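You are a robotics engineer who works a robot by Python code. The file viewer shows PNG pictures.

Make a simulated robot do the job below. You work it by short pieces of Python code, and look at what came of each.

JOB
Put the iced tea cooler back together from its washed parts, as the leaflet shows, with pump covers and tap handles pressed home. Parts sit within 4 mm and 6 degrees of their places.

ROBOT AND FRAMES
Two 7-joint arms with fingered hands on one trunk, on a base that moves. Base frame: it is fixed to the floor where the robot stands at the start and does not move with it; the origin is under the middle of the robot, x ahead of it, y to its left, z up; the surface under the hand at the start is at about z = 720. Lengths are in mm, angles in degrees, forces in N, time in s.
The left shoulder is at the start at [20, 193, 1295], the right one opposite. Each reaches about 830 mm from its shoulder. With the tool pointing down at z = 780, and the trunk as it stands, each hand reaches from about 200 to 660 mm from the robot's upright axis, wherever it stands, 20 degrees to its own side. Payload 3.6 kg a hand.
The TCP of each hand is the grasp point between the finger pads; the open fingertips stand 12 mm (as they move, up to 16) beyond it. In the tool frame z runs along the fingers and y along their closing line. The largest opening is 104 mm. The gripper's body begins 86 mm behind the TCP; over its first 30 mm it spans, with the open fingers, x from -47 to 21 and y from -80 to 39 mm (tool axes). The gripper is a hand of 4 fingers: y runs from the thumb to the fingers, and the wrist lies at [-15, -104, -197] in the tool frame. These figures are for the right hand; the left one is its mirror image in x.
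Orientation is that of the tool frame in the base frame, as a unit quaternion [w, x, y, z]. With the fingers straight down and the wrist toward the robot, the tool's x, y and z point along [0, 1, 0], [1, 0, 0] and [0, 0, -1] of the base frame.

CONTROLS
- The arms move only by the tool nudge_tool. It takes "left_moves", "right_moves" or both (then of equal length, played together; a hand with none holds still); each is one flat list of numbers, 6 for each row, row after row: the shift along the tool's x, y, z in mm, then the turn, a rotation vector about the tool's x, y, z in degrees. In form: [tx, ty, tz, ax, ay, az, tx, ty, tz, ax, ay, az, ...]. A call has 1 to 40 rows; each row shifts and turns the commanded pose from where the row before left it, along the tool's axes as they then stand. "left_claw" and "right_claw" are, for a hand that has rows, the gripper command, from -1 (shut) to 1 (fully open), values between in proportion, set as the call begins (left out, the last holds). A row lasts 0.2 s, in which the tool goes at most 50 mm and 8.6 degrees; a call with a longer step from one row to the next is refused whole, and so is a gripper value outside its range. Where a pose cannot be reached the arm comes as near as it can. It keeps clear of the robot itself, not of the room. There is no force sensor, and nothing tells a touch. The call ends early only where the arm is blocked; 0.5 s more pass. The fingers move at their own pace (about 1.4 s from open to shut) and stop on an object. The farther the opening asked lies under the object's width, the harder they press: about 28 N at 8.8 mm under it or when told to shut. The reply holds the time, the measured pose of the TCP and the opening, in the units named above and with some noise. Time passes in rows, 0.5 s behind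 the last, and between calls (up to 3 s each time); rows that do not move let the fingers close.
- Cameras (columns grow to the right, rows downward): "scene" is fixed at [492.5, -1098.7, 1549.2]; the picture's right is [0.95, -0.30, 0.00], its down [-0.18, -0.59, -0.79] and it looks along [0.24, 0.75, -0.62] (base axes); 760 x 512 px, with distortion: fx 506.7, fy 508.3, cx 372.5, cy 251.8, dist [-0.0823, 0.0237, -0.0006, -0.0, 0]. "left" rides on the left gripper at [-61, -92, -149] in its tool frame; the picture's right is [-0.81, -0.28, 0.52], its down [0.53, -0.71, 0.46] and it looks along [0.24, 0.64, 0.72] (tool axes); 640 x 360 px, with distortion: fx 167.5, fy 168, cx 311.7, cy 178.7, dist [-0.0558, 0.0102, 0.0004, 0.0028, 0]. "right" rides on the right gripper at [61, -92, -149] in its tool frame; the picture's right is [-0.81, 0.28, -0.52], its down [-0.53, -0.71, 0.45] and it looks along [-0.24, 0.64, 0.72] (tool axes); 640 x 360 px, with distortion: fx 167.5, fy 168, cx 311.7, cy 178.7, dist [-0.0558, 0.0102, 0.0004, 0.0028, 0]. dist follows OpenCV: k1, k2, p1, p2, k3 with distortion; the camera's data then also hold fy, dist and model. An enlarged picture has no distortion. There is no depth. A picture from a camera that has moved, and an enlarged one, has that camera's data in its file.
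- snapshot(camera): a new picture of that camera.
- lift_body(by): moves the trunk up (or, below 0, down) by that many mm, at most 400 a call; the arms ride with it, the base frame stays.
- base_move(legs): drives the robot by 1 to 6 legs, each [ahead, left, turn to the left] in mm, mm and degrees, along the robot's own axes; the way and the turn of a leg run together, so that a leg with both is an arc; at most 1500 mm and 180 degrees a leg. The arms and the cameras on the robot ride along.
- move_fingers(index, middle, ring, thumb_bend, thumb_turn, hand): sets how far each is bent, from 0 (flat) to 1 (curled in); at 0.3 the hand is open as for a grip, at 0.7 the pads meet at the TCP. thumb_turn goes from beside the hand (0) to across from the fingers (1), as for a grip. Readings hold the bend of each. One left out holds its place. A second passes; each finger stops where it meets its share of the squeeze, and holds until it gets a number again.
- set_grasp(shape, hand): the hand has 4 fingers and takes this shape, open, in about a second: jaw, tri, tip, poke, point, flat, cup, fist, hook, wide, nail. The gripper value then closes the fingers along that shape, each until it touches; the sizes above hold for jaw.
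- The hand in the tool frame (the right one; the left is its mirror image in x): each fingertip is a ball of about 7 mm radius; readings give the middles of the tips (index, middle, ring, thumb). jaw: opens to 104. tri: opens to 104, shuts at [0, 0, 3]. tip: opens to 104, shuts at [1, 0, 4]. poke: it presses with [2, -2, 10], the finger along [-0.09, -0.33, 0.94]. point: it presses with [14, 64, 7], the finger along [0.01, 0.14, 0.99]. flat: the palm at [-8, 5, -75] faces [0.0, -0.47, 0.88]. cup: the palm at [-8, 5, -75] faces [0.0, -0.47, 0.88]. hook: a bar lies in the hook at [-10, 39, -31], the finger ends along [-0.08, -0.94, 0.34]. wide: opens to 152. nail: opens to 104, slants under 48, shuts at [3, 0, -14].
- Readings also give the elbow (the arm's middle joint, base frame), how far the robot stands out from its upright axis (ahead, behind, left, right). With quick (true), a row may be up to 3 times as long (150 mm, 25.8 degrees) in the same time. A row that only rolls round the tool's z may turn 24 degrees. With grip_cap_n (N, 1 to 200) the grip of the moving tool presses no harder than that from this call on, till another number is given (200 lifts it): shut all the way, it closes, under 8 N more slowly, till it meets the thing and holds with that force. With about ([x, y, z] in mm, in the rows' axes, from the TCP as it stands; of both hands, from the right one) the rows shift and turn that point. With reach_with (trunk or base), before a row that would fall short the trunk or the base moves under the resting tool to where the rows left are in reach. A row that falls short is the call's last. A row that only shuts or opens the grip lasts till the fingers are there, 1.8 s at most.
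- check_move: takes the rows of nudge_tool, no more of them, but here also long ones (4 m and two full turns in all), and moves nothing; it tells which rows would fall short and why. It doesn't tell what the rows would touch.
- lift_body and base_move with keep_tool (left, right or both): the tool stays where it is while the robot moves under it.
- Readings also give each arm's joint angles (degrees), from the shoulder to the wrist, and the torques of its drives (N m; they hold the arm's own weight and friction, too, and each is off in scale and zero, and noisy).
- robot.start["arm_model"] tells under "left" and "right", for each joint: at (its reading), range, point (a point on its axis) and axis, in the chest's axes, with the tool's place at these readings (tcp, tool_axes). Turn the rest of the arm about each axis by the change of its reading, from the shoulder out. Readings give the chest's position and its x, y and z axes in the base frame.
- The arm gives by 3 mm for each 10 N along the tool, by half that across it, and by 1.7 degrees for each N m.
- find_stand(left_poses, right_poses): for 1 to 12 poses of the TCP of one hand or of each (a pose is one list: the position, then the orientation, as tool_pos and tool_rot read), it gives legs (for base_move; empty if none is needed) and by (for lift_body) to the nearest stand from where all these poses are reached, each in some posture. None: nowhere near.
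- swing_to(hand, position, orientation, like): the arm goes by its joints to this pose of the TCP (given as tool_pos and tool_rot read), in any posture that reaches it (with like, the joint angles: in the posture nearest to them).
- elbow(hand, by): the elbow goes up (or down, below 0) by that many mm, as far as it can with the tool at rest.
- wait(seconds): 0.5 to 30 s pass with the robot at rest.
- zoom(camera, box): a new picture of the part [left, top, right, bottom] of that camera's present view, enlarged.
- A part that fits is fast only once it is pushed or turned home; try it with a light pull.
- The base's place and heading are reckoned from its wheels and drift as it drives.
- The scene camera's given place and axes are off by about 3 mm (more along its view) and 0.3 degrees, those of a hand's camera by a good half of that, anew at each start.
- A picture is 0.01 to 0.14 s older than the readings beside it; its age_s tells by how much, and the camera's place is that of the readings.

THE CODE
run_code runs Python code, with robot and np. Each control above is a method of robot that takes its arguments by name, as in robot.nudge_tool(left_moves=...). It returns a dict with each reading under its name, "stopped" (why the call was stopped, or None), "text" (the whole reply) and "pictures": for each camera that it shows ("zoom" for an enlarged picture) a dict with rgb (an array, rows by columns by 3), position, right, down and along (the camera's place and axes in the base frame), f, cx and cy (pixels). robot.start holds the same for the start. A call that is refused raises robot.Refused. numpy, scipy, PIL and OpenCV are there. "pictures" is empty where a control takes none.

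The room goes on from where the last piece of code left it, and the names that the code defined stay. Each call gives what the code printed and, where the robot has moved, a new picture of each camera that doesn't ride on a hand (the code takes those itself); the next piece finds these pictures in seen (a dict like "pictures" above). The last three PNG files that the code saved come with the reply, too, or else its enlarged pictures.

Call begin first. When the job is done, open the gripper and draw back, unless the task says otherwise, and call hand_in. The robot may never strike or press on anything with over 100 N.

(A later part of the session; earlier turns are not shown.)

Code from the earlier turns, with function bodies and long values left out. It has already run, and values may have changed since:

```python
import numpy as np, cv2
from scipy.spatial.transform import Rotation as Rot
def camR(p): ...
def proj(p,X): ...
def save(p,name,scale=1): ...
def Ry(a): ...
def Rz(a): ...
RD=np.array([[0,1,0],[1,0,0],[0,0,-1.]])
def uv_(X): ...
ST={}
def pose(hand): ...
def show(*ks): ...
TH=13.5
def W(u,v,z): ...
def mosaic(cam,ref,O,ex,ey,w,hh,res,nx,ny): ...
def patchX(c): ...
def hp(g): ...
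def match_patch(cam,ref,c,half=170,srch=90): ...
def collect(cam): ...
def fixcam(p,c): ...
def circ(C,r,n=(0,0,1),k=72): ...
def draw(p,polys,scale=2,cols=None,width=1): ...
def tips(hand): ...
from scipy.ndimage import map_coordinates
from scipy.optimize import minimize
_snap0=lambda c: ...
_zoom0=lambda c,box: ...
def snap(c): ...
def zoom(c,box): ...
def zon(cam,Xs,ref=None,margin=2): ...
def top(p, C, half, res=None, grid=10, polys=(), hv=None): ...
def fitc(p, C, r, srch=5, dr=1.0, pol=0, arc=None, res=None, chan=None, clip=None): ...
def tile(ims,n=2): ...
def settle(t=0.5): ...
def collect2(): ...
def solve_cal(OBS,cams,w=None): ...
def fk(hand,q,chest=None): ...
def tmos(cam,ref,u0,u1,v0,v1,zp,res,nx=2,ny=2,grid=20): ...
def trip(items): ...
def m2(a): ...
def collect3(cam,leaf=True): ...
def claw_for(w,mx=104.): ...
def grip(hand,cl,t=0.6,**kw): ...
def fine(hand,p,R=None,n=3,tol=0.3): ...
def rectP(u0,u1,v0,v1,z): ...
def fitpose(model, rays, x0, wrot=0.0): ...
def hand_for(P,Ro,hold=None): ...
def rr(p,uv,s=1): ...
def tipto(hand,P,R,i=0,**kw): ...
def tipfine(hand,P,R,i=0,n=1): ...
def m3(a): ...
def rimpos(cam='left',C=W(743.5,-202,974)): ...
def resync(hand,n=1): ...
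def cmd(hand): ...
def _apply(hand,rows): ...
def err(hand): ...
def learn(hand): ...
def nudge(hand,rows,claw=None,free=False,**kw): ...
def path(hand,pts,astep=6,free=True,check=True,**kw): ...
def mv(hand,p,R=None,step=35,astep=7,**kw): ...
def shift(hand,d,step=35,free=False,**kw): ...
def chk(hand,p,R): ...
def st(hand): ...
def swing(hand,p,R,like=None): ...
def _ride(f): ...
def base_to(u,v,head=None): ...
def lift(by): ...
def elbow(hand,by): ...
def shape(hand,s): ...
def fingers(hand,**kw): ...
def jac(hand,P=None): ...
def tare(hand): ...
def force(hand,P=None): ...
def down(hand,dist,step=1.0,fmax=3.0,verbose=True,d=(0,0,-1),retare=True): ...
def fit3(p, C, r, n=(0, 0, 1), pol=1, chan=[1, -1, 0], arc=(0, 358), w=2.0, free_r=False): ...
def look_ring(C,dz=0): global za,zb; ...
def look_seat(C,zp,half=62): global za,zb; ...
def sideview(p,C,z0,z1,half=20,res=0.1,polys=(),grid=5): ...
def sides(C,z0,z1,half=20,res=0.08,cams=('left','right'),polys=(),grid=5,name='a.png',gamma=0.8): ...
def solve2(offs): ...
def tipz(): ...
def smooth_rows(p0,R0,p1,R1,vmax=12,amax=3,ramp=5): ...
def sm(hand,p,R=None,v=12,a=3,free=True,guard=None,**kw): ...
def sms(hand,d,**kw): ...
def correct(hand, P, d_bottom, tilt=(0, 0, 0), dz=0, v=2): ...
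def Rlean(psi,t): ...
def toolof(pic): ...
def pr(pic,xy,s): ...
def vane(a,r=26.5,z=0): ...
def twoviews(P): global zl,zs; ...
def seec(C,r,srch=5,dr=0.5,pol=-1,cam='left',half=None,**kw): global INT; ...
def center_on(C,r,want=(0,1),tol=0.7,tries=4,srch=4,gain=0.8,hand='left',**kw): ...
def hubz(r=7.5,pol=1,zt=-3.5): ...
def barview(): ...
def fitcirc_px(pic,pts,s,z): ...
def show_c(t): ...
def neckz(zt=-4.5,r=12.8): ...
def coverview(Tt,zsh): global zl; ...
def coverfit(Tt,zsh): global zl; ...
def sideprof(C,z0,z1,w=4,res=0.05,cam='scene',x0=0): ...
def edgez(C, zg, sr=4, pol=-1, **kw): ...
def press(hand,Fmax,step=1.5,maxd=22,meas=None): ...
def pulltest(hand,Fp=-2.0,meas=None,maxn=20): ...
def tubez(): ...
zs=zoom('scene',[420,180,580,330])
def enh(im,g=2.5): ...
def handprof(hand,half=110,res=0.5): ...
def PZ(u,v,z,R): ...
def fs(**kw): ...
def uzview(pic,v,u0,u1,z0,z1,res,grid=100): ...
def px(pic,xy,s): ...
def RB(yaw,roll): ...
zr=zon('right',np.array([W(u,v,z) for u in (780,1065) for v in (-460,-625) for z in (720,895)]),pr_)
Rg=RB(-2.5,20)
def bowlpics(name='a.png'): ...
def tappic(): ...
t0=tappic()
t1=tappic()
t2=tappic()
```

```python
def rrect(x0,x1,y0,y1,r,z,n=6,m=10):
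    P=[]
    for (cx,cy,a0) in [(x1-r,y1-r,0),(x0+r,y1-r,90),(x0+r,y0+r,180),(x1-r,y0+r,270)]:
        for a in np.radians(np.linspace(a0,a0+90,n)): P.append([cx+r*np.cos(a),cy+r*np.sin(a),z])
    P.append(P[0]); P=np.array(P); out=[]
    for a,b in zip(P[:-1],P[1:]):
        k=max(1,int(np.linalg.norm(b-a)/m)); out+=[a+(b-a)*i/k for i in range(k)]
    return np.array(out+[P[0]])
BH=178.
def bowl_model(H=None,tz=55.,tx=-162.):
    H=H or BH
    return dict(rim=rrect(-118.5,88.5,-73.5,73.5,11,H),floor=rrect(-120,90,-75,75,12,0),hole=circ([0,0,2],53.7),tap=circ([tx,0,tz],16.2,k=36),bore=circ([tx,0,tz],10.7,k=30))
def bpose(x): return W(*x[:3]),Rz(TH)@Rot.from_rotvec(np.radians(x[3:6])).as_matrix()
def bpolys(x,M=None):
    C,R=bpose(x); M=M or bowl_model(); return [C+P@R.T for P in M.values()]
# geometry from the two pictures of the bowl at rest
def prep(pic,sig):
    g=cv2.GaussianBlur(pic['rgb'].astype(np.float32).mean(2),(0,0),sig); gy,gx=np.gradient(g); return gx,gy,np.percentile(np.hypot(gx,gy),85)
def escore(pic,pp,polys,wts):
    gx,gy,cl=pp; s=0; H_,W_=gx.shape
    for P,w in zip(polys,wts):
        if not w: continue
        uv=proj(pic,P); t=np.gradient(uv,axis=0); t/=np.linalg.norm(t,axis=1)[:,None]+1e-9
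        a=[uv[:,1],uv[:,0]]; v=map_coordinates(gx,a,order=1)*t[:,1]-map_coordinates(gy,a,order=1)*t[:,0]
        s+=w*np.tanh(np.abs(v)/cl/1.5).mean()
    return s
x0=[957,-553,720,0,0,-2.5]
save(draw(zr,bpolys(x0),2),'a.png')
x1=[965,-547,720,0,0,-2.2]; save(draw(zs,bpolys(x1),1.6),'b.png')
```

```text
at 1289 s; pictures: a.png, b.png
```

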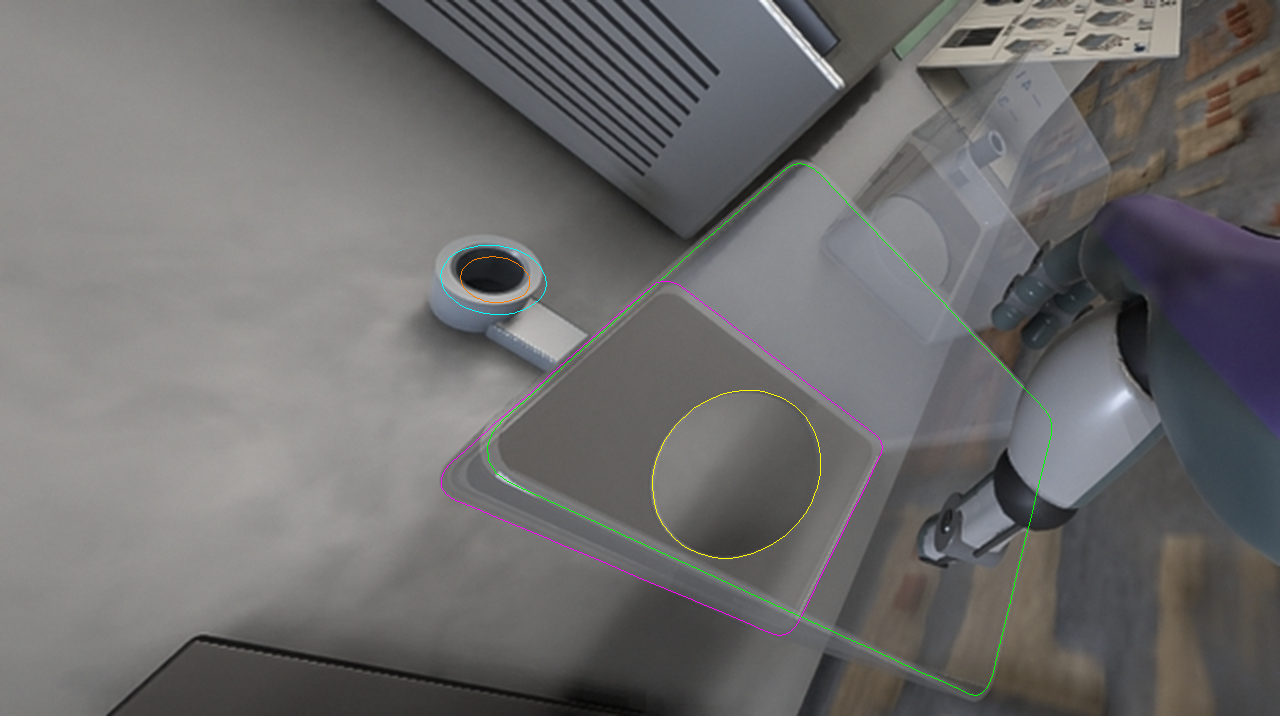

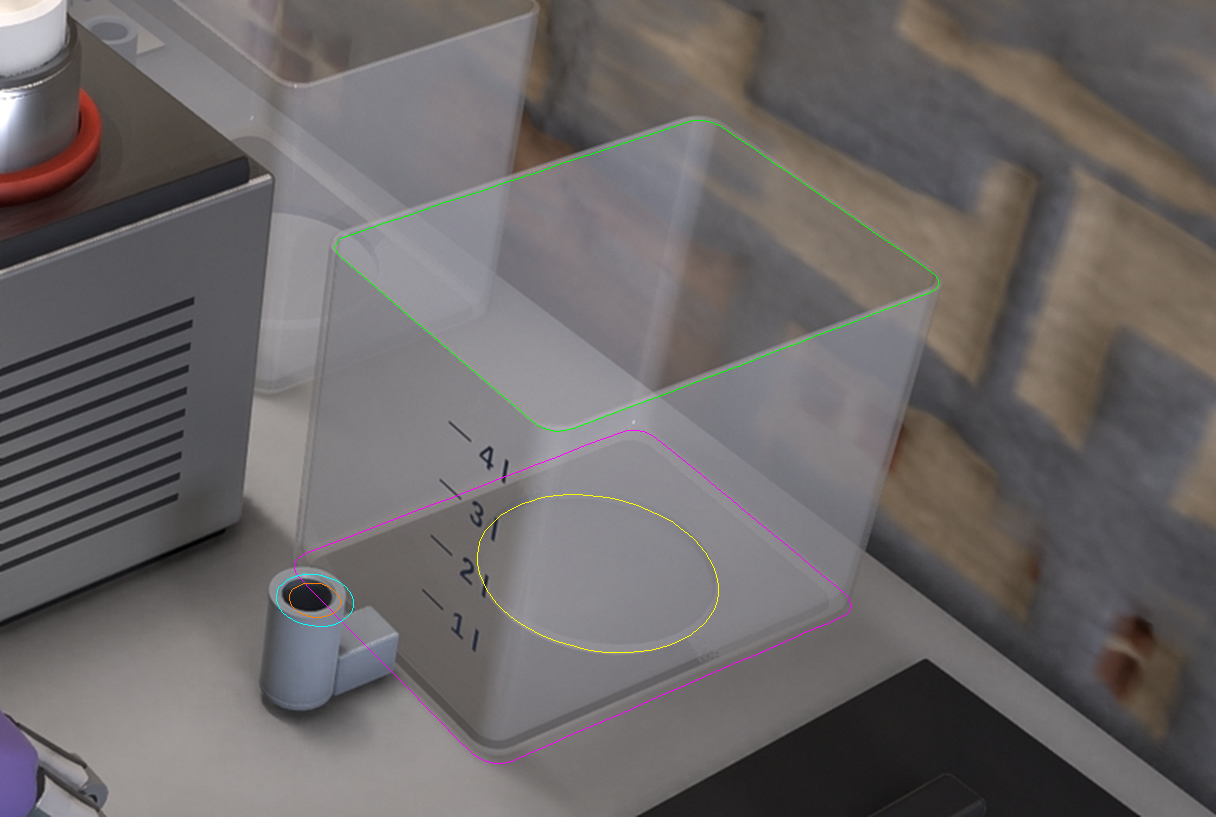

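```python
def bowl_model(H=None,tz=None,tx=None,hw=None,fw=None):
    H=H or BM['H']; tz=tz or BM['tz']; tx=tx or BM['tx']; hw=hw or BM['hw']; fw=fw or BM['fw']
    return dict(rim=rrect(-45-hw,15+hw,-hw,hw,11,H),floor=rrect(-45-fw,15+fw,-fw,fw,12,0),hole=circ([0,0,2],53.7),tap=circ([tx,0,tz],16.0,k=36),bore=circ([tx,0,tz],10.7,k=30))
BM=dict(H=180,tz=58,tx=-165,hw=74,fw=73)
WT=[2,1,1,0.7,0.7]
y=np.array([957,-553,-2.5,964,-546,-2.2,180,58,-165,74,73.])
for sig in [3,1.5,1.0]:
    p1,p2=prep(zr,sig),prep(zs,sig)
    def f(y):
        M=bowl_model(*y[6:]); return -escore(zr,p1,bpolys([y[0],y[1],720,0,0,y[2]],M),WT)-escore(zs,p2,bpolys([y[3],y[4],720,0,0,y[5]],M),WT)
    y=minimize(f,y,method='Nelder-Mead',options=dict(initial_simplex=np.vstack([y,y+np.diag([1,1,.4,1,1,.4,1,1,1,.6,.6])]),maxfev=900)).x; print(np.round(y,1).tolist(),f(y))
M=bowl_model(*y[6:])
save(draw(zr,bpolys([y[0],y[1],720,0,0,y[2]],M),2),'a.png'); save(draw(zs,bpolys([y[3],y[4],720,0,0,y[5]],M),1.6),'b.png')
```

```text
[956.7, -554.7, -3.0, 961.7, -546.7, -2.5, 181.6, 60.9, -163.1, 73.7, 70.2] -6.321184650862822
[955.7, -554.2, -3.1, 962.1, -547.4, -2.3, 181.8, 61.3, -163.9, 73.8, 70.4] -7.320305355093716
[955.7, -554.1, -3.1, 962.4, -547.3, -2.4, 181.3, 61.0, -164.0, 73.8, 70.5] -7.914325830813224
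at 1289 s; pictures: a.png, b.png
```

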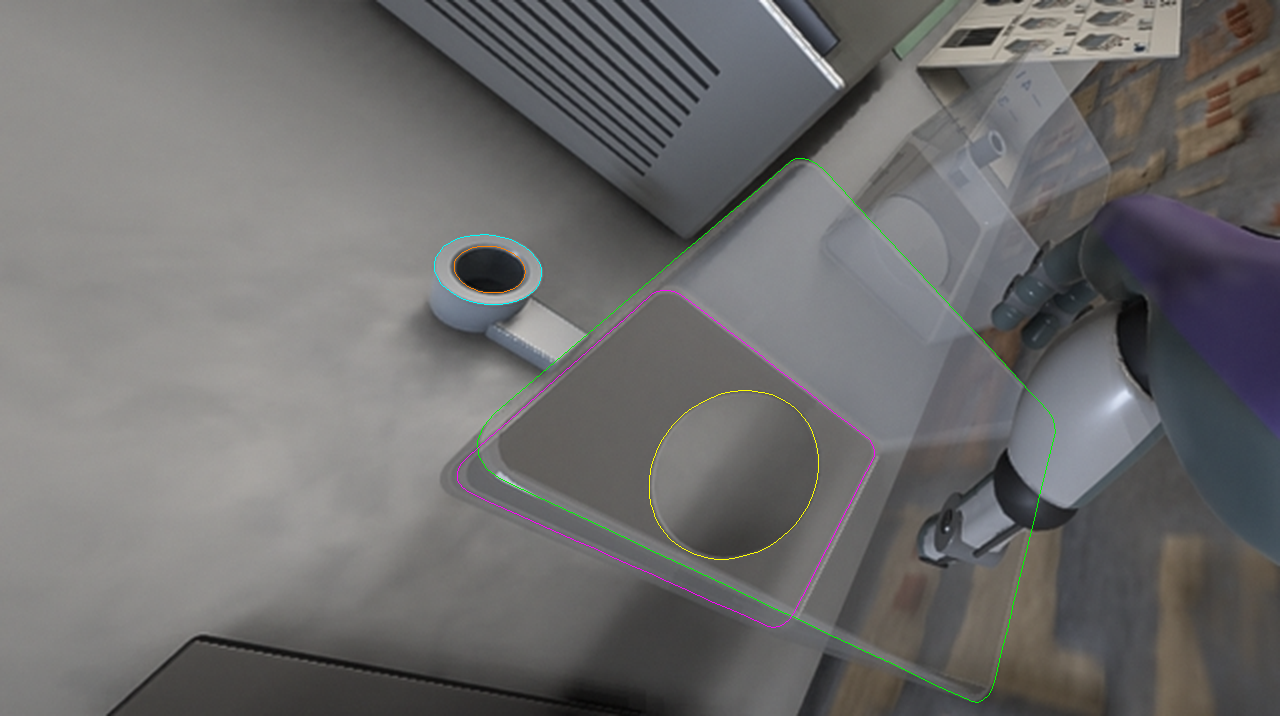

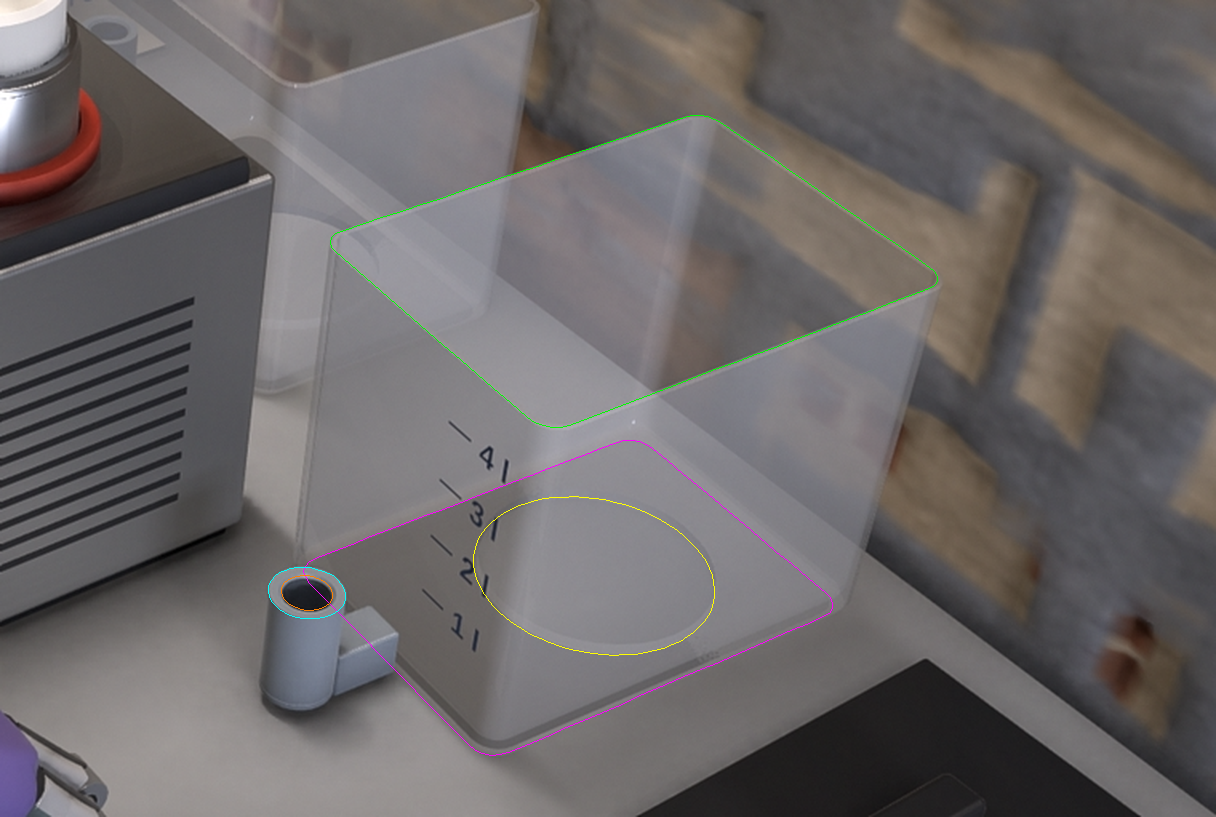

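```python
BM=dict(H=181.3,tz=61,tx=-164,hw=73.8,fw=70.5)
def bowl_model(H=None,tz=None,tx=None,hw=None,fw=None):
    H=H or BM['H']; tz=tz or BM['tz']; tx=tx or BM['tx']; hw=hw or BM['hw']; fw=fw or BM['fw']; o=np.array([-1.2,0,0])
    d=dict(rim=rrect(-45-hw,15+hw,-hw,hw,11,H)+o,floor=rrect(-45-fw,15+fw,-fw,fw,12,0)+o,hole=circ([0,0,2],53.7),tap=circ([tx,0,tz],16.0,k=36)+o,bore=circ([tx,0,tz],10.7,k=30)+o)
    return d
MOD=bowl_model()
def fitbowl(pics,x0,wts=WT,sigs=(5,2.5,1.2),tries=1,spread=(4,4,4,1.5,1.5,1.5),seed=0):
    rng=np.random.default_rng(seed); best=None; PP={s:[prep(p,s) for p in pics] for s in sigs}
    for t in range(tries):
        x=np.array(x0,float)+(rng.normal(size=6)*spread if t else 0)
        for s in sigs:
            f=lambda x:-sum(escore(p,q,bpolys(x,MOD),wts) for p,q in zip(pics,PP[s]))
            r=minimize(f,x,method='Nelder-Mead',options=dict(initial_simplex=np.vstack([x,x+np.diag([1,1,1,.4,.4,.4])*s]),maxfev=350)); x=r.x
        if best is None or r.fun<best[1]: best=(x,r.fun)
    print('bowl',np.round(best[0],1).tolist(),round(-best[1]/len(pics),2)); return best[0]
def bowlzoom(cam,x,m=12):
    P=np.vstack(bpolys(x,MOD)); ref=snap(cam); c=(P-ref['position'])@camR(ref).T; P=P[c[:,2]>30]
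    return zon(cam,P,ref,margin=m)
import time; t0_=time.time()
xg=[968,-549,732,-2,-2.5,-1.5]
sc=bowlzoom('scene',xg); xs=fitbowl([sc],xg,tries=5)
xg2=np.array(xs)+[-7,-7,0,0,0,-0.6]
rc=bowlzoom('right',xg2); xr=fitbowl([rc],xg2,tries=5); print(time.time()-t0_)
save(draw(sc,bpolys(xs,MOD),1.5),'a.png'); save(draw(rc,bpolys(xr,MOD),2),'b.png')
```

```text
bowl [977.5, -538.0, 707.1, -8.3, 0.1, 0.8] 2.52
bowl [956.6, -558.7, 724.1, -8.0, -1.4, -0.5] 2.31
29.105719566345215
at 1289 s; pictures: a.png, b.png
```

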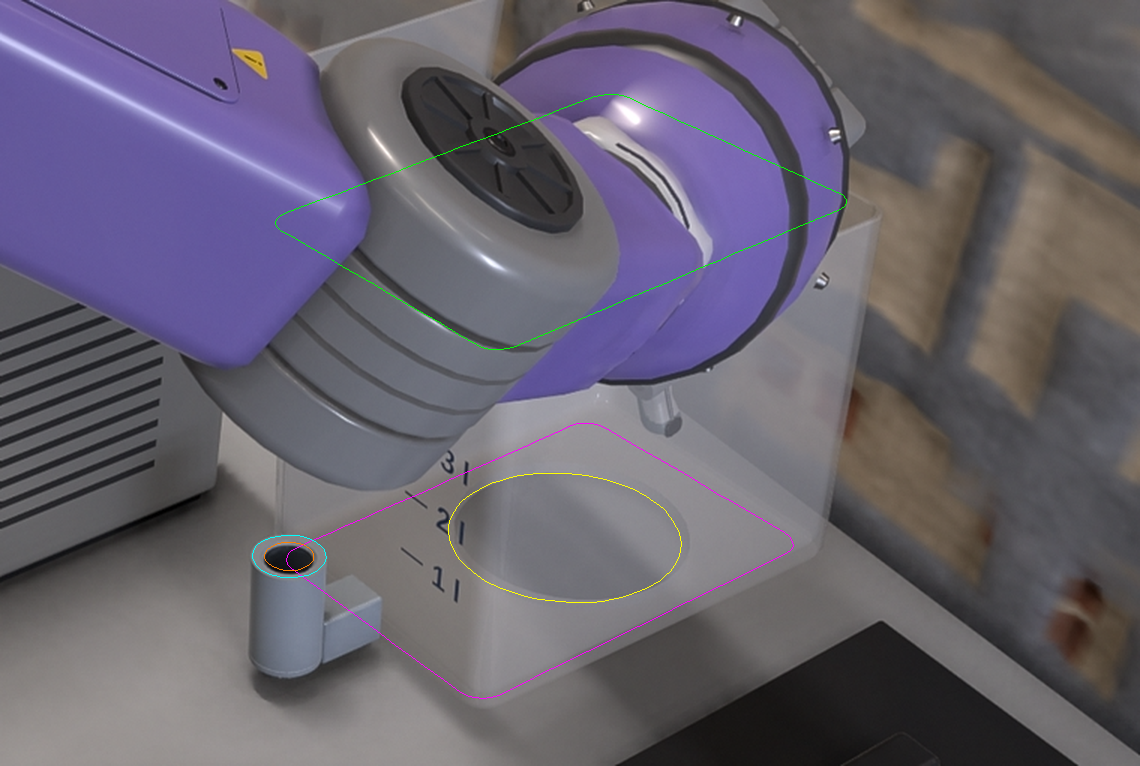

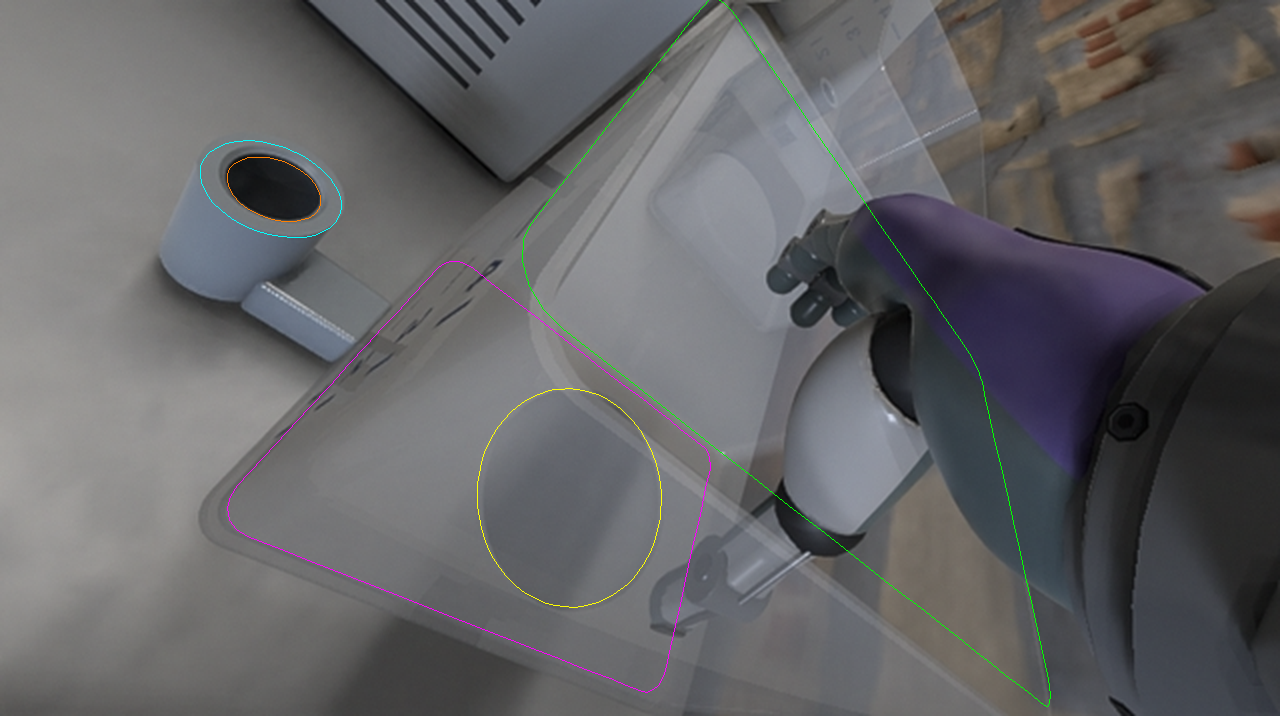

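```python
sms('right',W(-10,0,15),v=3,free=False); print(uv_(force('right')),ST['right_fingertips'])
def rpic():
    return zoom('right',[90,60,400,330])
r0=rpic()
sms('right',W(-150,-5,0),v=10); st('right'); print(ST['right_fingertips'])
r1=rpic(); settle(12); r2=rpic(); print(ST['right_fingertips'])
save(tile([r0['rgb'],r1['rgb'],r2['rgb']],3),'a.png',1.1)
xg=[805,-560,745,-8,-1.4,-0.5]; sc=bowlzoom('scene',xg,20); save(sc,'b.png',1.5)
```

```text
[-0.9 -0.5 -1.4] [[6.7, 72.1, -6.2], [-11.5, 69.7, -5.1], [-27.2, 74.8, -9.8], [0.0, -63.4, -1.7]]
right [ 772.7 -559.5  865.8] err [-1.2  0.2  2.5] [ 0.2  0.3 -0.1] w 134.6 q [ 55  56 -76 107  70 -34 -50] elb [ 531 -862 1154]
[[5.0, 69.8, -5.3], [-11.9, 69.5, -5.4], [-27.2, 74.8, -9.8], [-0.3, -64.1, -2.5]]
[[5.0, 69.8, -5.3], [-11.9, 69.5, -5.4], [-27.2, 74.8, -9.8], [-0.3, -64.1, -2.5]]
at 1308 s; pictures: scene, b.png
```

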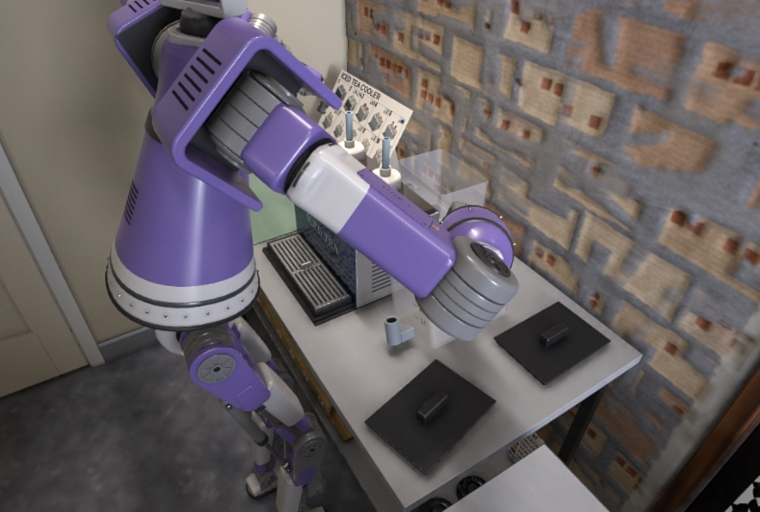

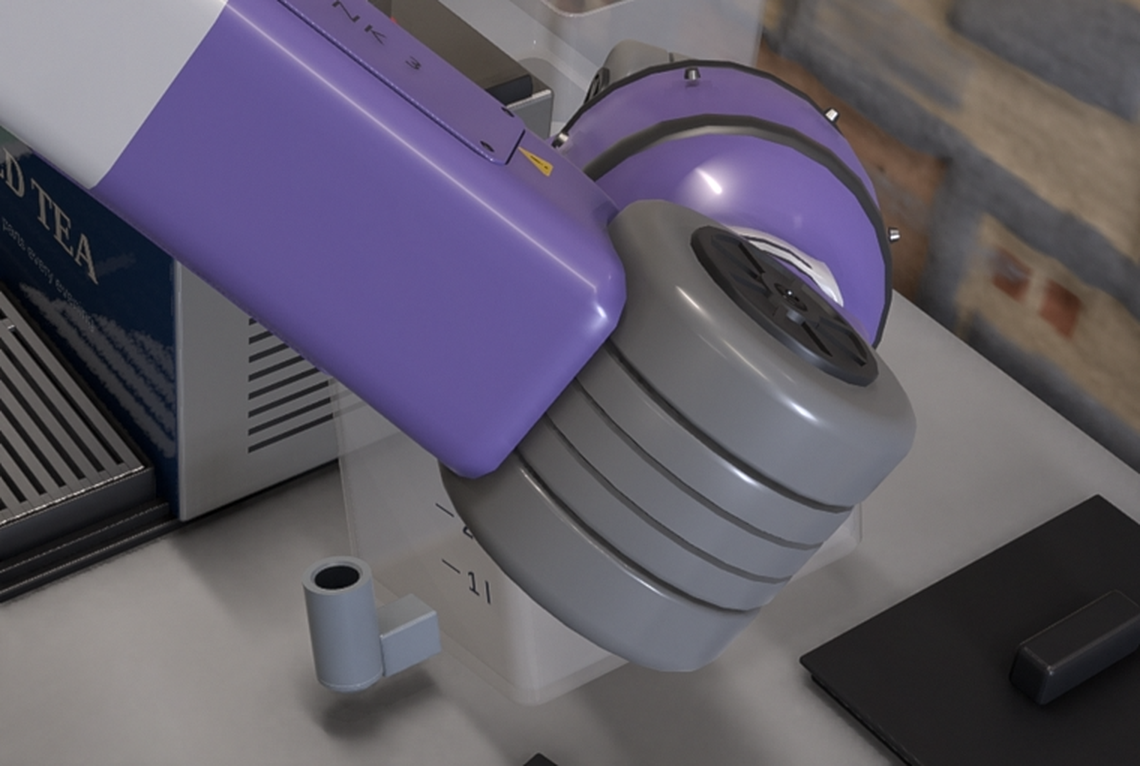

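```python
save(tile([r0['rgb'],r1['rgb'],r2['rgb']],3),'a.png',1.0); print(r0['rgb'].shape)
rc=zoom('right',[60,30,460,360]); rc['rgb']=enh(rc['rgb'],2); save(rc,'b.png',2.2); print(rc['rgb'].shape)
```

```text
(358, 640, 3)
(358, 640, 3)
at 1308 s; pictures: a.png, b.png
```

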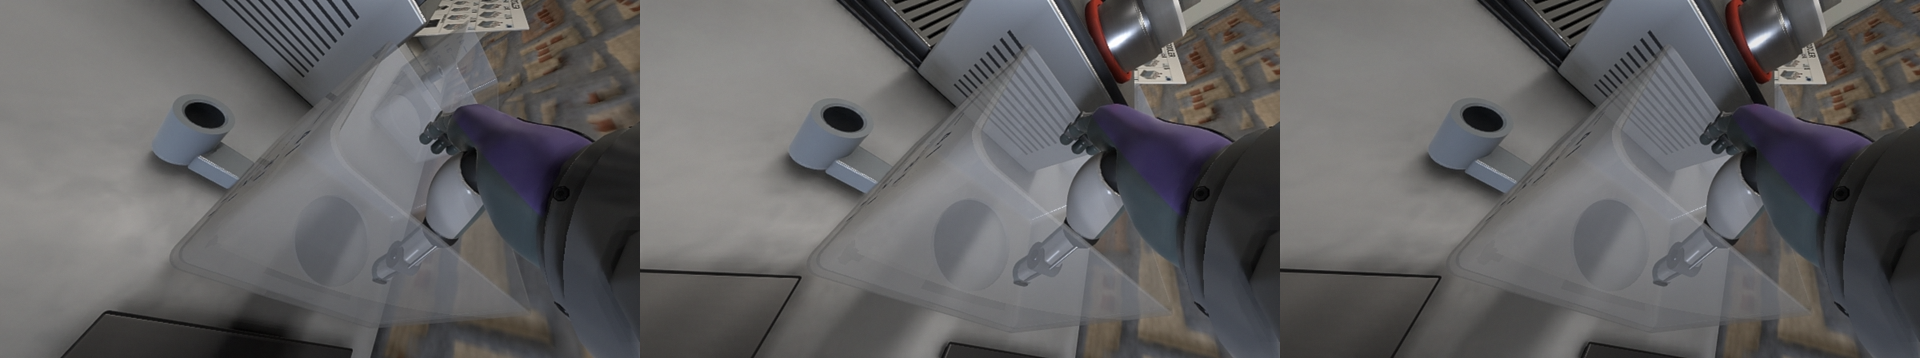

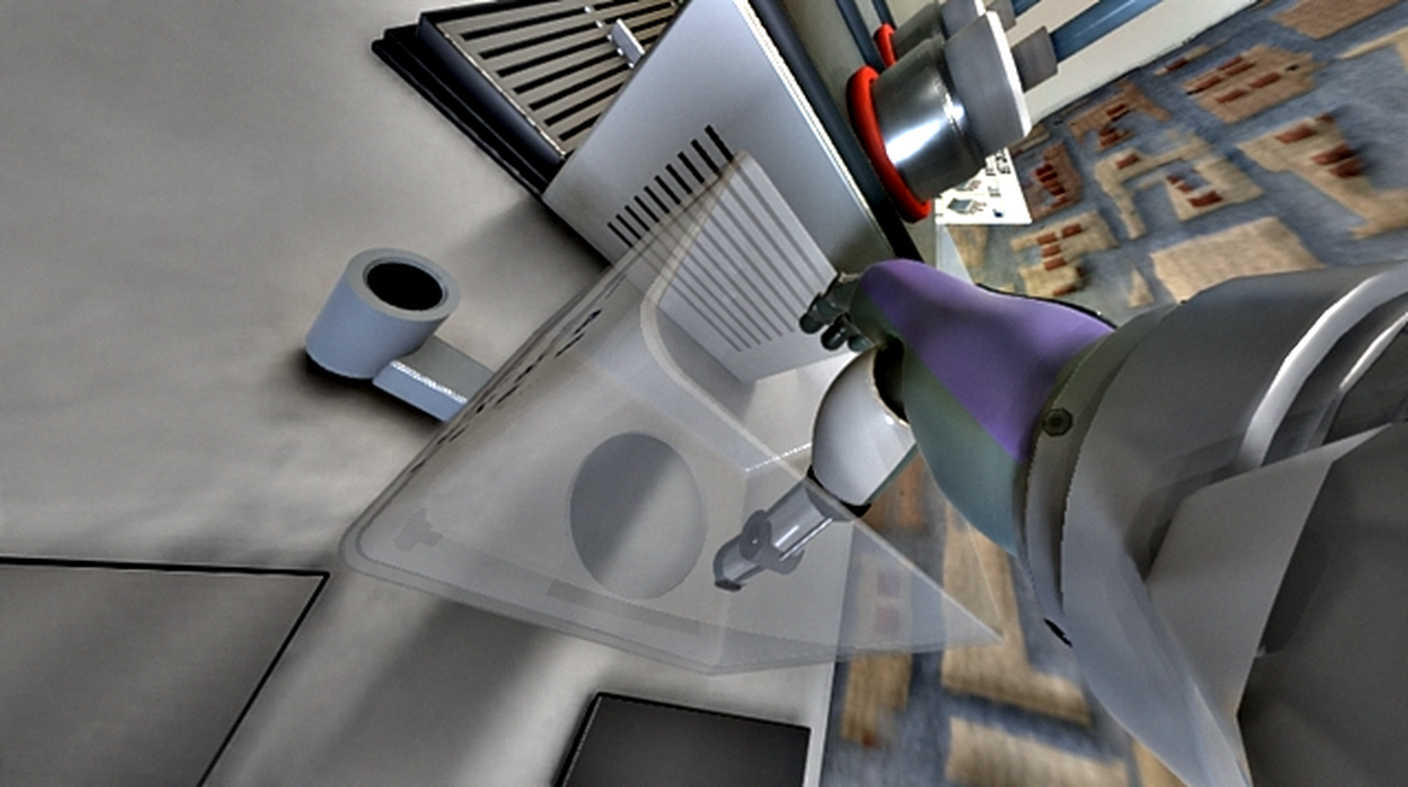

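```python
KP=dict(rFL=[-117.5,71,181],rFR=[-117.5,-71,181],rBL=[85,71,181],rBR=[85,-71,181],fFL=[-117,70.5,2],fFR=[-117,-70.5,2],fBL=[84.5,70.5,2],fBR=[84.5,-70.5,2],tap=[-165.2,0,61],hole=[0,0,2])
def manfit(obs,x0):
    m=[];r_=[]
    for pic,s,d in obs:
        for k,xy in d.items(): m.append(KP[k]); r_.append(pr(pic,xy,s))
    x,e=fitpose(m,r_,np.array(x0,float)); print('manual',np.round(x,1).tolist(),round(e,1)); return x
xr=manfit([(rc,2.2,dict(rFL=(742,153),rBR=(1000,638),rFR=(645,312),fFR=(347,548),fBR=(712,672),tap=(405,285),hole=(637,516)))],xg)
xr2=fitbowl([rc],xr,sigs=(2,1.2))
save(draw(rc,bpolys(xr2,MOD),2),'a.png')
C,Rb=bpose(xr2); p,R=toolof(rc); print('lowest',min((C+MOD['floor']@Rb.T)[:,2]))
print('tips in bowl',np.round((p+np.array(ST['right_fingertips'])@R.T-C)@Rb,1).tolist(),'tcp',Rb.T@(p-C))
print('tool axes in bowl',np.round((Rb.T@R).T,3).tolist())
```

```text
manual [791.1, -594.2, 736.4, -16.4, 0.2, -1.2] 3.8
bowl [791.6, -594.7, 740.0, -15.8, 0.1, -1.0] 2.46
lowest 720.7970479061902
tips in bowl [[-25.2, 64.9, 151.1], [-9.4, 62.7, 156.5], [3.7, 64.9, 166.8], [-22.5, -63.7, 113.5]] tcp [-20.4  -1.4 128.7]
tool axes in bowl [[-0.941, 0.114, -0.318], [0.024, 0.961, 0.275], [0.337, 0.251, -0.907]]
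at 1308 s; pictures: a.png
```

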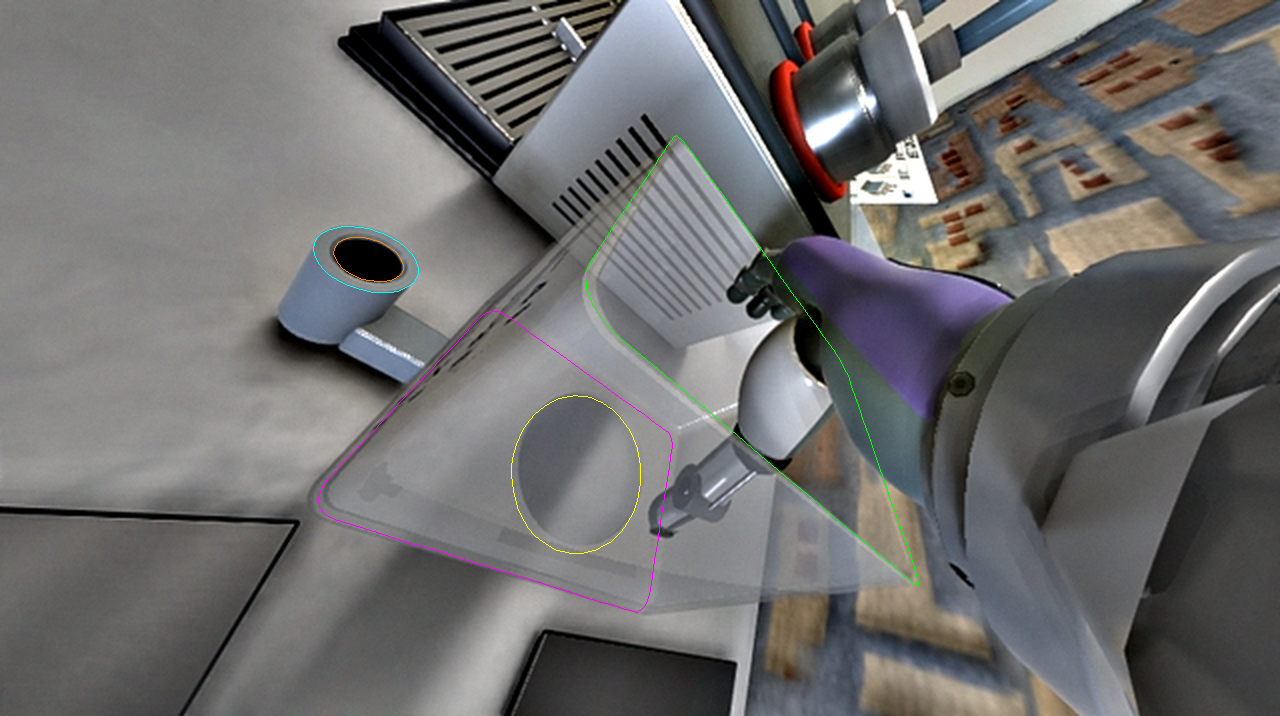

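```python
def rigid_to(hand,x_from,x_to):
    C0,R0=bpose(x_from); C1,R1=bpose(x_to); p,R=cmd(hand); D=R1@R0.T
    return C1+D@(p-C0),D@R
p1,R1=rigid_to('right',xr2,[791,-557,721.5,0,0,-1.0]); print(uv_(p1))
tare('right'); sm('right',p1,R1,v=2,a=1.2,free=False); print(uv_(force('right')),ST['right_fingertips'])
rc=zoom('right',[60,30,460,360]); xr3=fitbowl([rc],[791,-557,721,0,0,-1],sigs=(3,1.5),tries=2)
save(draw(rc,bpolys(xr3,MOD),2),'a.png')
```

```text
[ 772.8 -556.9  849.6]
[ 2.3  0.7 -3.5] [[5.7, 68.8, -5.2], [-11.9, 71.0, -5.0], [-27.2, 74.8, -9.8], [-0.1, -66.7, -2.9]]
bowl [789.2, -558.6, 717.2, -0.5, 1.8, -0.3] 2.14
at 1312 s; pictures: scene, a.png
```

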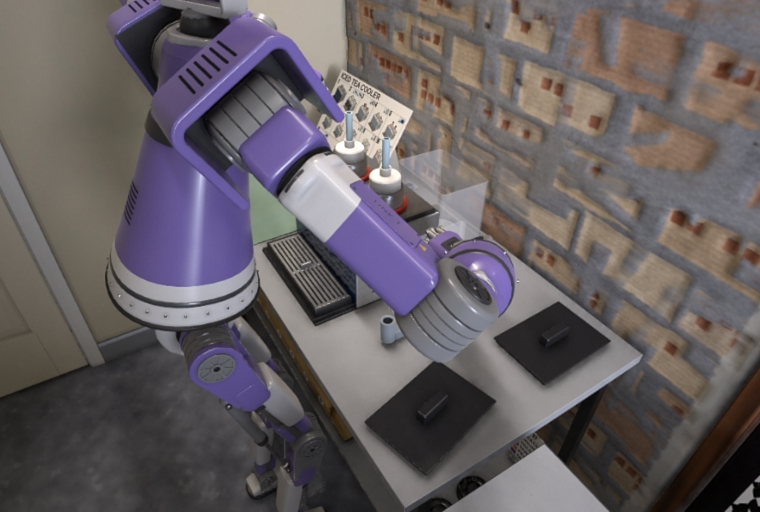

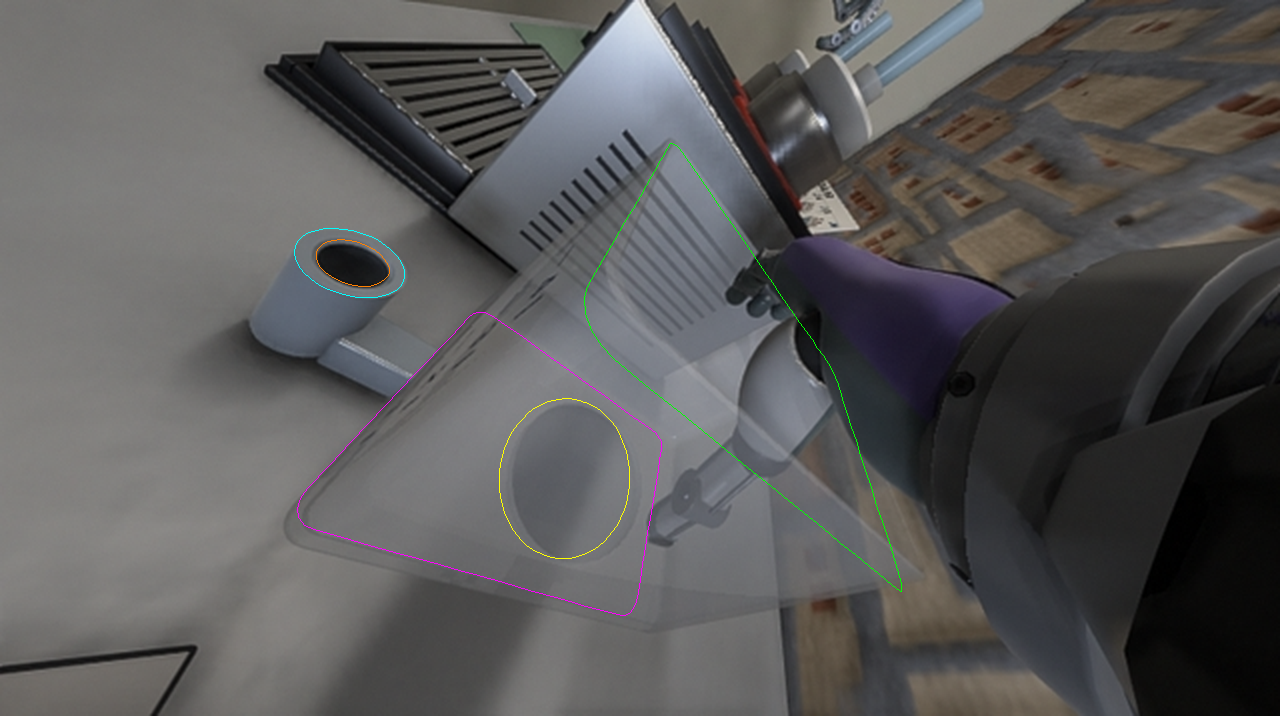

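```python
tare('right'); down('right',4,2.0,fmax=3.5,retare=False)
for cl in [0.6,0.45,0.3,0.1]:
    grip('right',cl,t=0.6); print(uv_(force('right')))
p,R=cmd('right'); sm('right',p+W(0,0,25),RB(-1,20),v=4,a=2,free=False); print(uv_(force('right')))
sm('right',p+W(0,0,110),RB(-1,20),v=12); st('right')
xg=[790,-558,720,0,0,-1]; rc=bowlzoom('right',xg); xr=fitbowl([rc],xg,sigs=(4,2,1.2),tries=2)
save(draw(rc,bpolys(xr,MOD),2),'a.png')
```

```text
cmd z 847.6 z 851.5 err [-0.2  1.1  3.9] F [-0.7 -1.3  4.7]
grip 132.5 [[5.4, 66.5, -2.3], [-11.8, 68.4, -0.8], [-26.4, 68.5, -3.7], [0.9, -67.3, -3.0]]
[-0.   2.5 -1.8]
grip 108.0 [[5.7, 65.0, -0.9], [-10.9, 70.2, -2.0], [-26.4, 68.5, -3.7], [-0.7, -66.7, -2.2]]
[-0.2  1.4  4.4]
grip 96.0 [[6.3, 55.4, 4.1], [-10.2, 56.6, 3.8], [-27.9, 57.7, 0.2], [0.3, -57.1, 2.3]]
[-0.6  0.3 -0.1]
grip 84.0 [[5.4, 48.7, 4.0], [-10.8, 48.3, 3.1], [-27.0, 50.0, 0.3], [0.1, -49.5, 3.2]]
[-0.8  0.1  0.2]
[-3.3 -1.7  2.4]
right [ 773.1 -556.3  958.6] err [0.3 0.5 0.8] [-0.1  0.3 -0.3] w 84.1 q [ 67  61 -76 118  75 -42 -43] elb [ 538 -882 1196]
bowl [794.4, -557.8, 720.8, 0.3, 0.0, 1.0] 3.64
at 1327 s; pictures: scene, a.png
```

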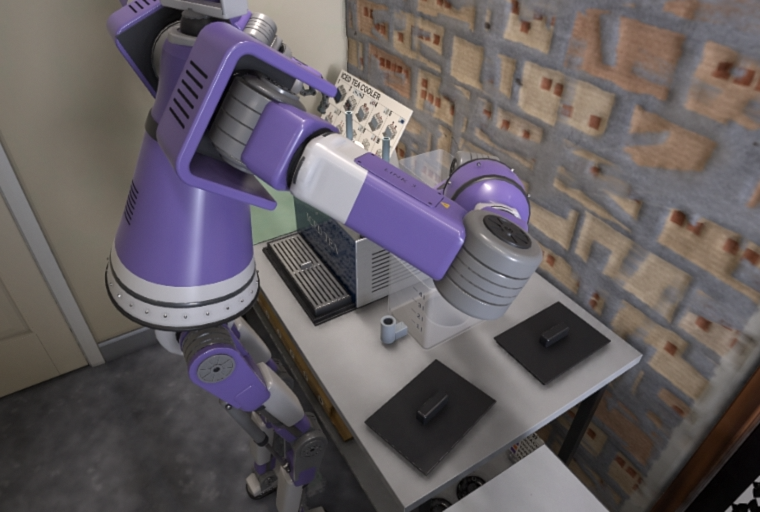

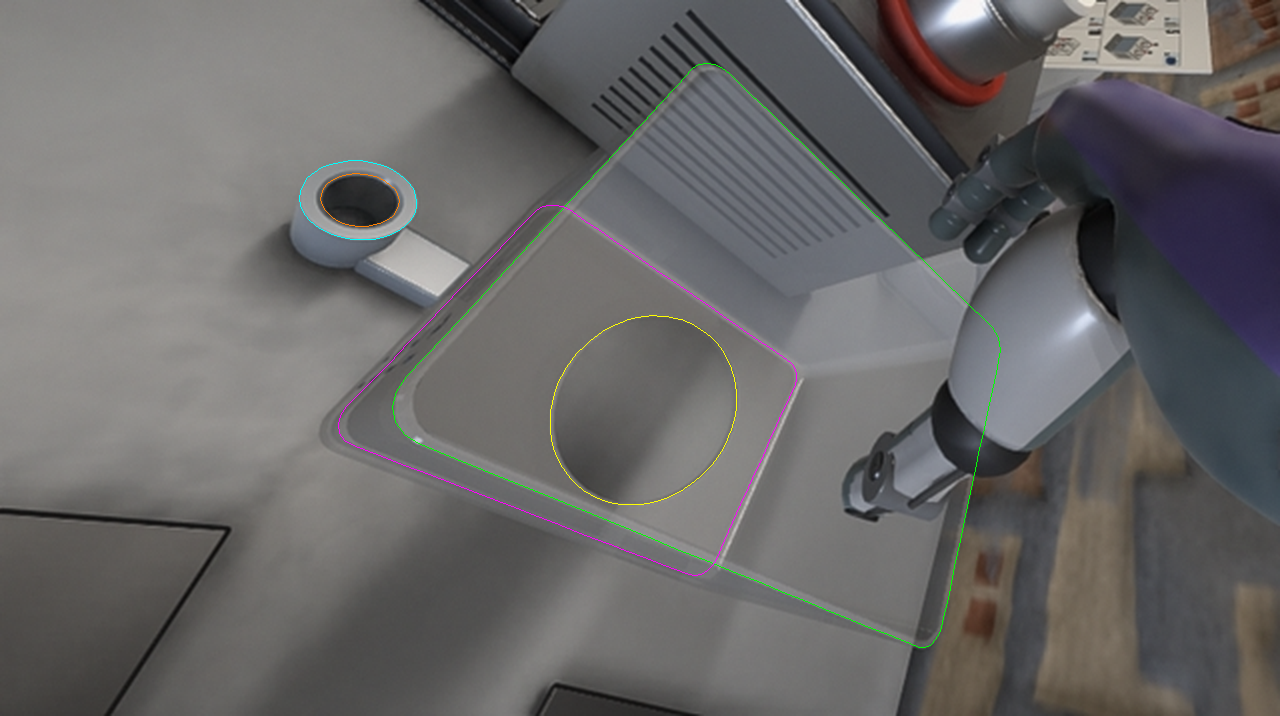

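```python
def RP(yaw,pitch=25,roll=0): return Rz(TH+yaw)@Ry(-roll)@Rz(90)@Ry(-pitch)@RD
xb=np.array([794.4,-557.8,720.5,0,0,1.0]); C,Rb=bpose(xb)
G=C+Rb@np.array([-26,-73.5,181-33]); Rg=RP(1.0,25)
pg=G-Rg@np.array([0,0,3.5]); print(uv_(pg))
shape('right','tri'); grip('right',claw_for(60))
print(chk('right',pg+[0,0,80],Rg)[:200]); 
path('right',[(pg+[0,0,85],Rg,15)],astep=5); st('right')
print(chk('right',pg,Rg)[:200])
tare('right'); shift('right',[0,0,-50],step=8); print(uv_(force('right')))
pr_=zoom('right',[130,60,450,330]); save(draw(pr_,bpolys(xb,MOD)+[G[None]],2),'a.png')
```

```text
[ 769.7 -633.2  871.7]
grip 60.5 [[8.6, 36.9, 3.5], [-9.3, 38.4, 4.7], [-25.0, -6.3, -55.2], [-0.3, -37.6, 3.1]]
every row is in reach
right fingertips at the last pose, as now bent (base frame): [[878.0, -404.0, 965.0], [896.0, -399.0, 965.0], [928.0, -459.0, 1000.0], [904.0, -468.0, 934.0]]
right [ 770.3 -634.3  959.7] err [ 0.5 -1.   2.6] [ 0.1 -0.  -0.1] w 60.5 q [ 56  62 -62  84 137 -66 -95] elb [ 519 -881 1177]
every row is in reach
right fingertips at the last pose, as now bent (base frame): [[878.0, -404.0, 884.0], [895.0, -399.0, 885.0], [927.0, -458.0, 919.0], [904.0, -468.0, 854.0]]
[ 0.8 -0.5  0.9]
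at 1333 s; pictures: scene, a.png
```

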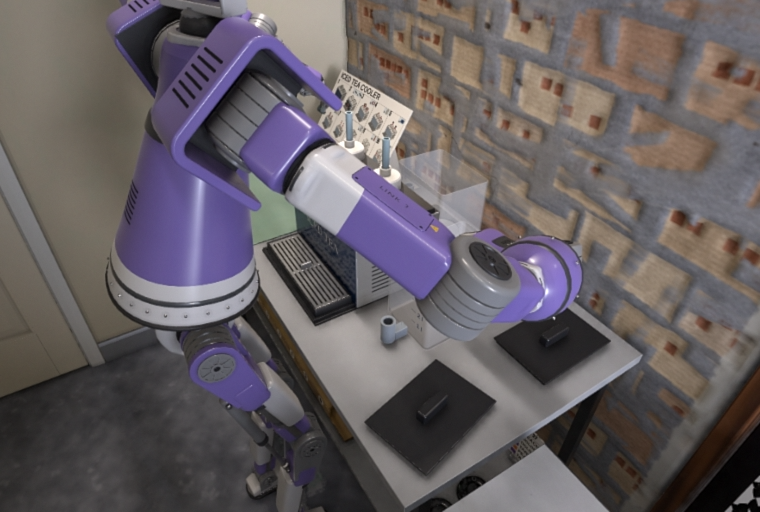

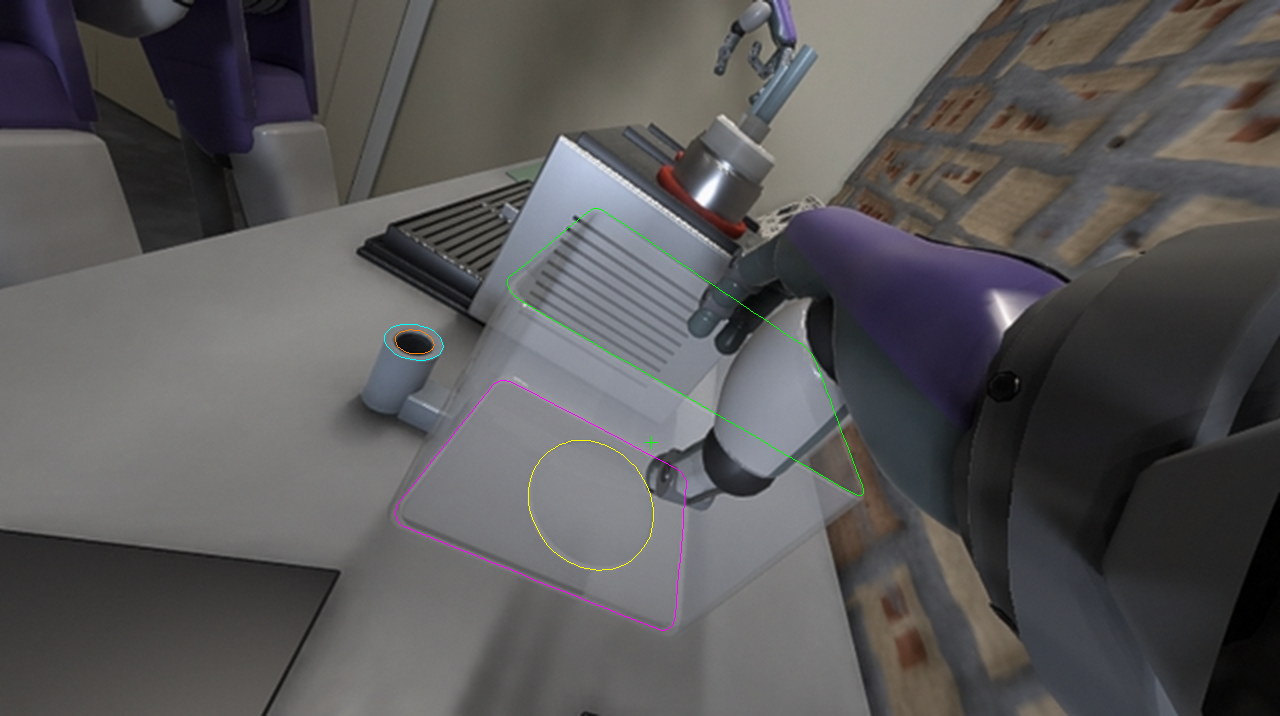

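```python
tare('right'); shift('right',[0,0,-35],step=6); print(uv_(force('right'))); tare('right')
grip('right',claw_for(20),t=1.0); print(uv_(force('right')))
grip('right',-1,t=1.5,grip_cap_n=200); print(uv_(force('right')))
def rfit(xg,sigs=(4,2,1.2),tries=2,name='a.png',cam='right'):
    global rc
    rc=bowlzoom(cam,xg); x=fitbowl([rc],xg,sigs=sigs,tries=tries); save(draw(rc,bpolys(x,MOD),2 if cam!='scene' else 1.5),name); C,Rb=bpose(x); print('lowest %.1f'%min((C+MOD['floor']@Rb.T)[:,2])); return x
x0_=rfit(xb,name='b.png')
for k in range(4):
    shift('right',[0,0,5],step=1.5,check=False); print(uv_(force('right')),ST['right_fingertips'],ST['right_gripper_width'])
x1_=rfit(x0_+[0,0,10,-4,0,0],tries=4)
```

```text
[ 0.4  0.4 -0.4]
grip 18.9 [[9.3, 17.0, 4.2], [-9.1, 17.5, 4.2], [-25.1, -7.1, -54.8], [0.1, -18.1, 2.8]]
[-0.   0.1 -0.5]
grip 0.1 [[9.4, 7.1, 2.4], [-8.3, 8.2, 5.0], [-24.6, -5.4, -66.6], [0.2, -5.7, 1.6]]
[ 0.1 -0.8 -4.5]
bowl [787.5, -548.5, 719.8, -1.0, -2.4, 6.5] 2.34
lowest 713.7
[ 0.1 -1.2 -6.7] [[7.0, 9.0, 2.9], [-10.1, 6.4, 3.4], [-24.6, -5.4, -66.6], [0.2, -5.7, 1.6]] 0.1
[ 0.4 -0.2 -8.3] [[8.9, 7.3, 3.9], [-10.1, 6.4, 3.4], [-24.6, -5.4, -66.6], [0.0, -4.8, 3.0]] 0.1
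[ 0.3 -0.6 -8.5] [[10.3, 6.2, 3.0], [-10.2, 6.9, 4.5], [-24.6, -5.4, -66.6], [-0.3, -6.0, 2.8]] 0.1
[-0.1 -1.4 -7.3] [[10.3, 6.2, 3.0], [-10.2, 6.9, 4.5], [-24.9, -4.6, -65.9], [-0.3, -6.0, 2.8]] 0.1
bowl [791.2, -559.1, 736.5, -3.1, -0.8, 7.3] 2.45
lowest 731.4
at 1346 s; pictures: scene, b.png, a.png
```

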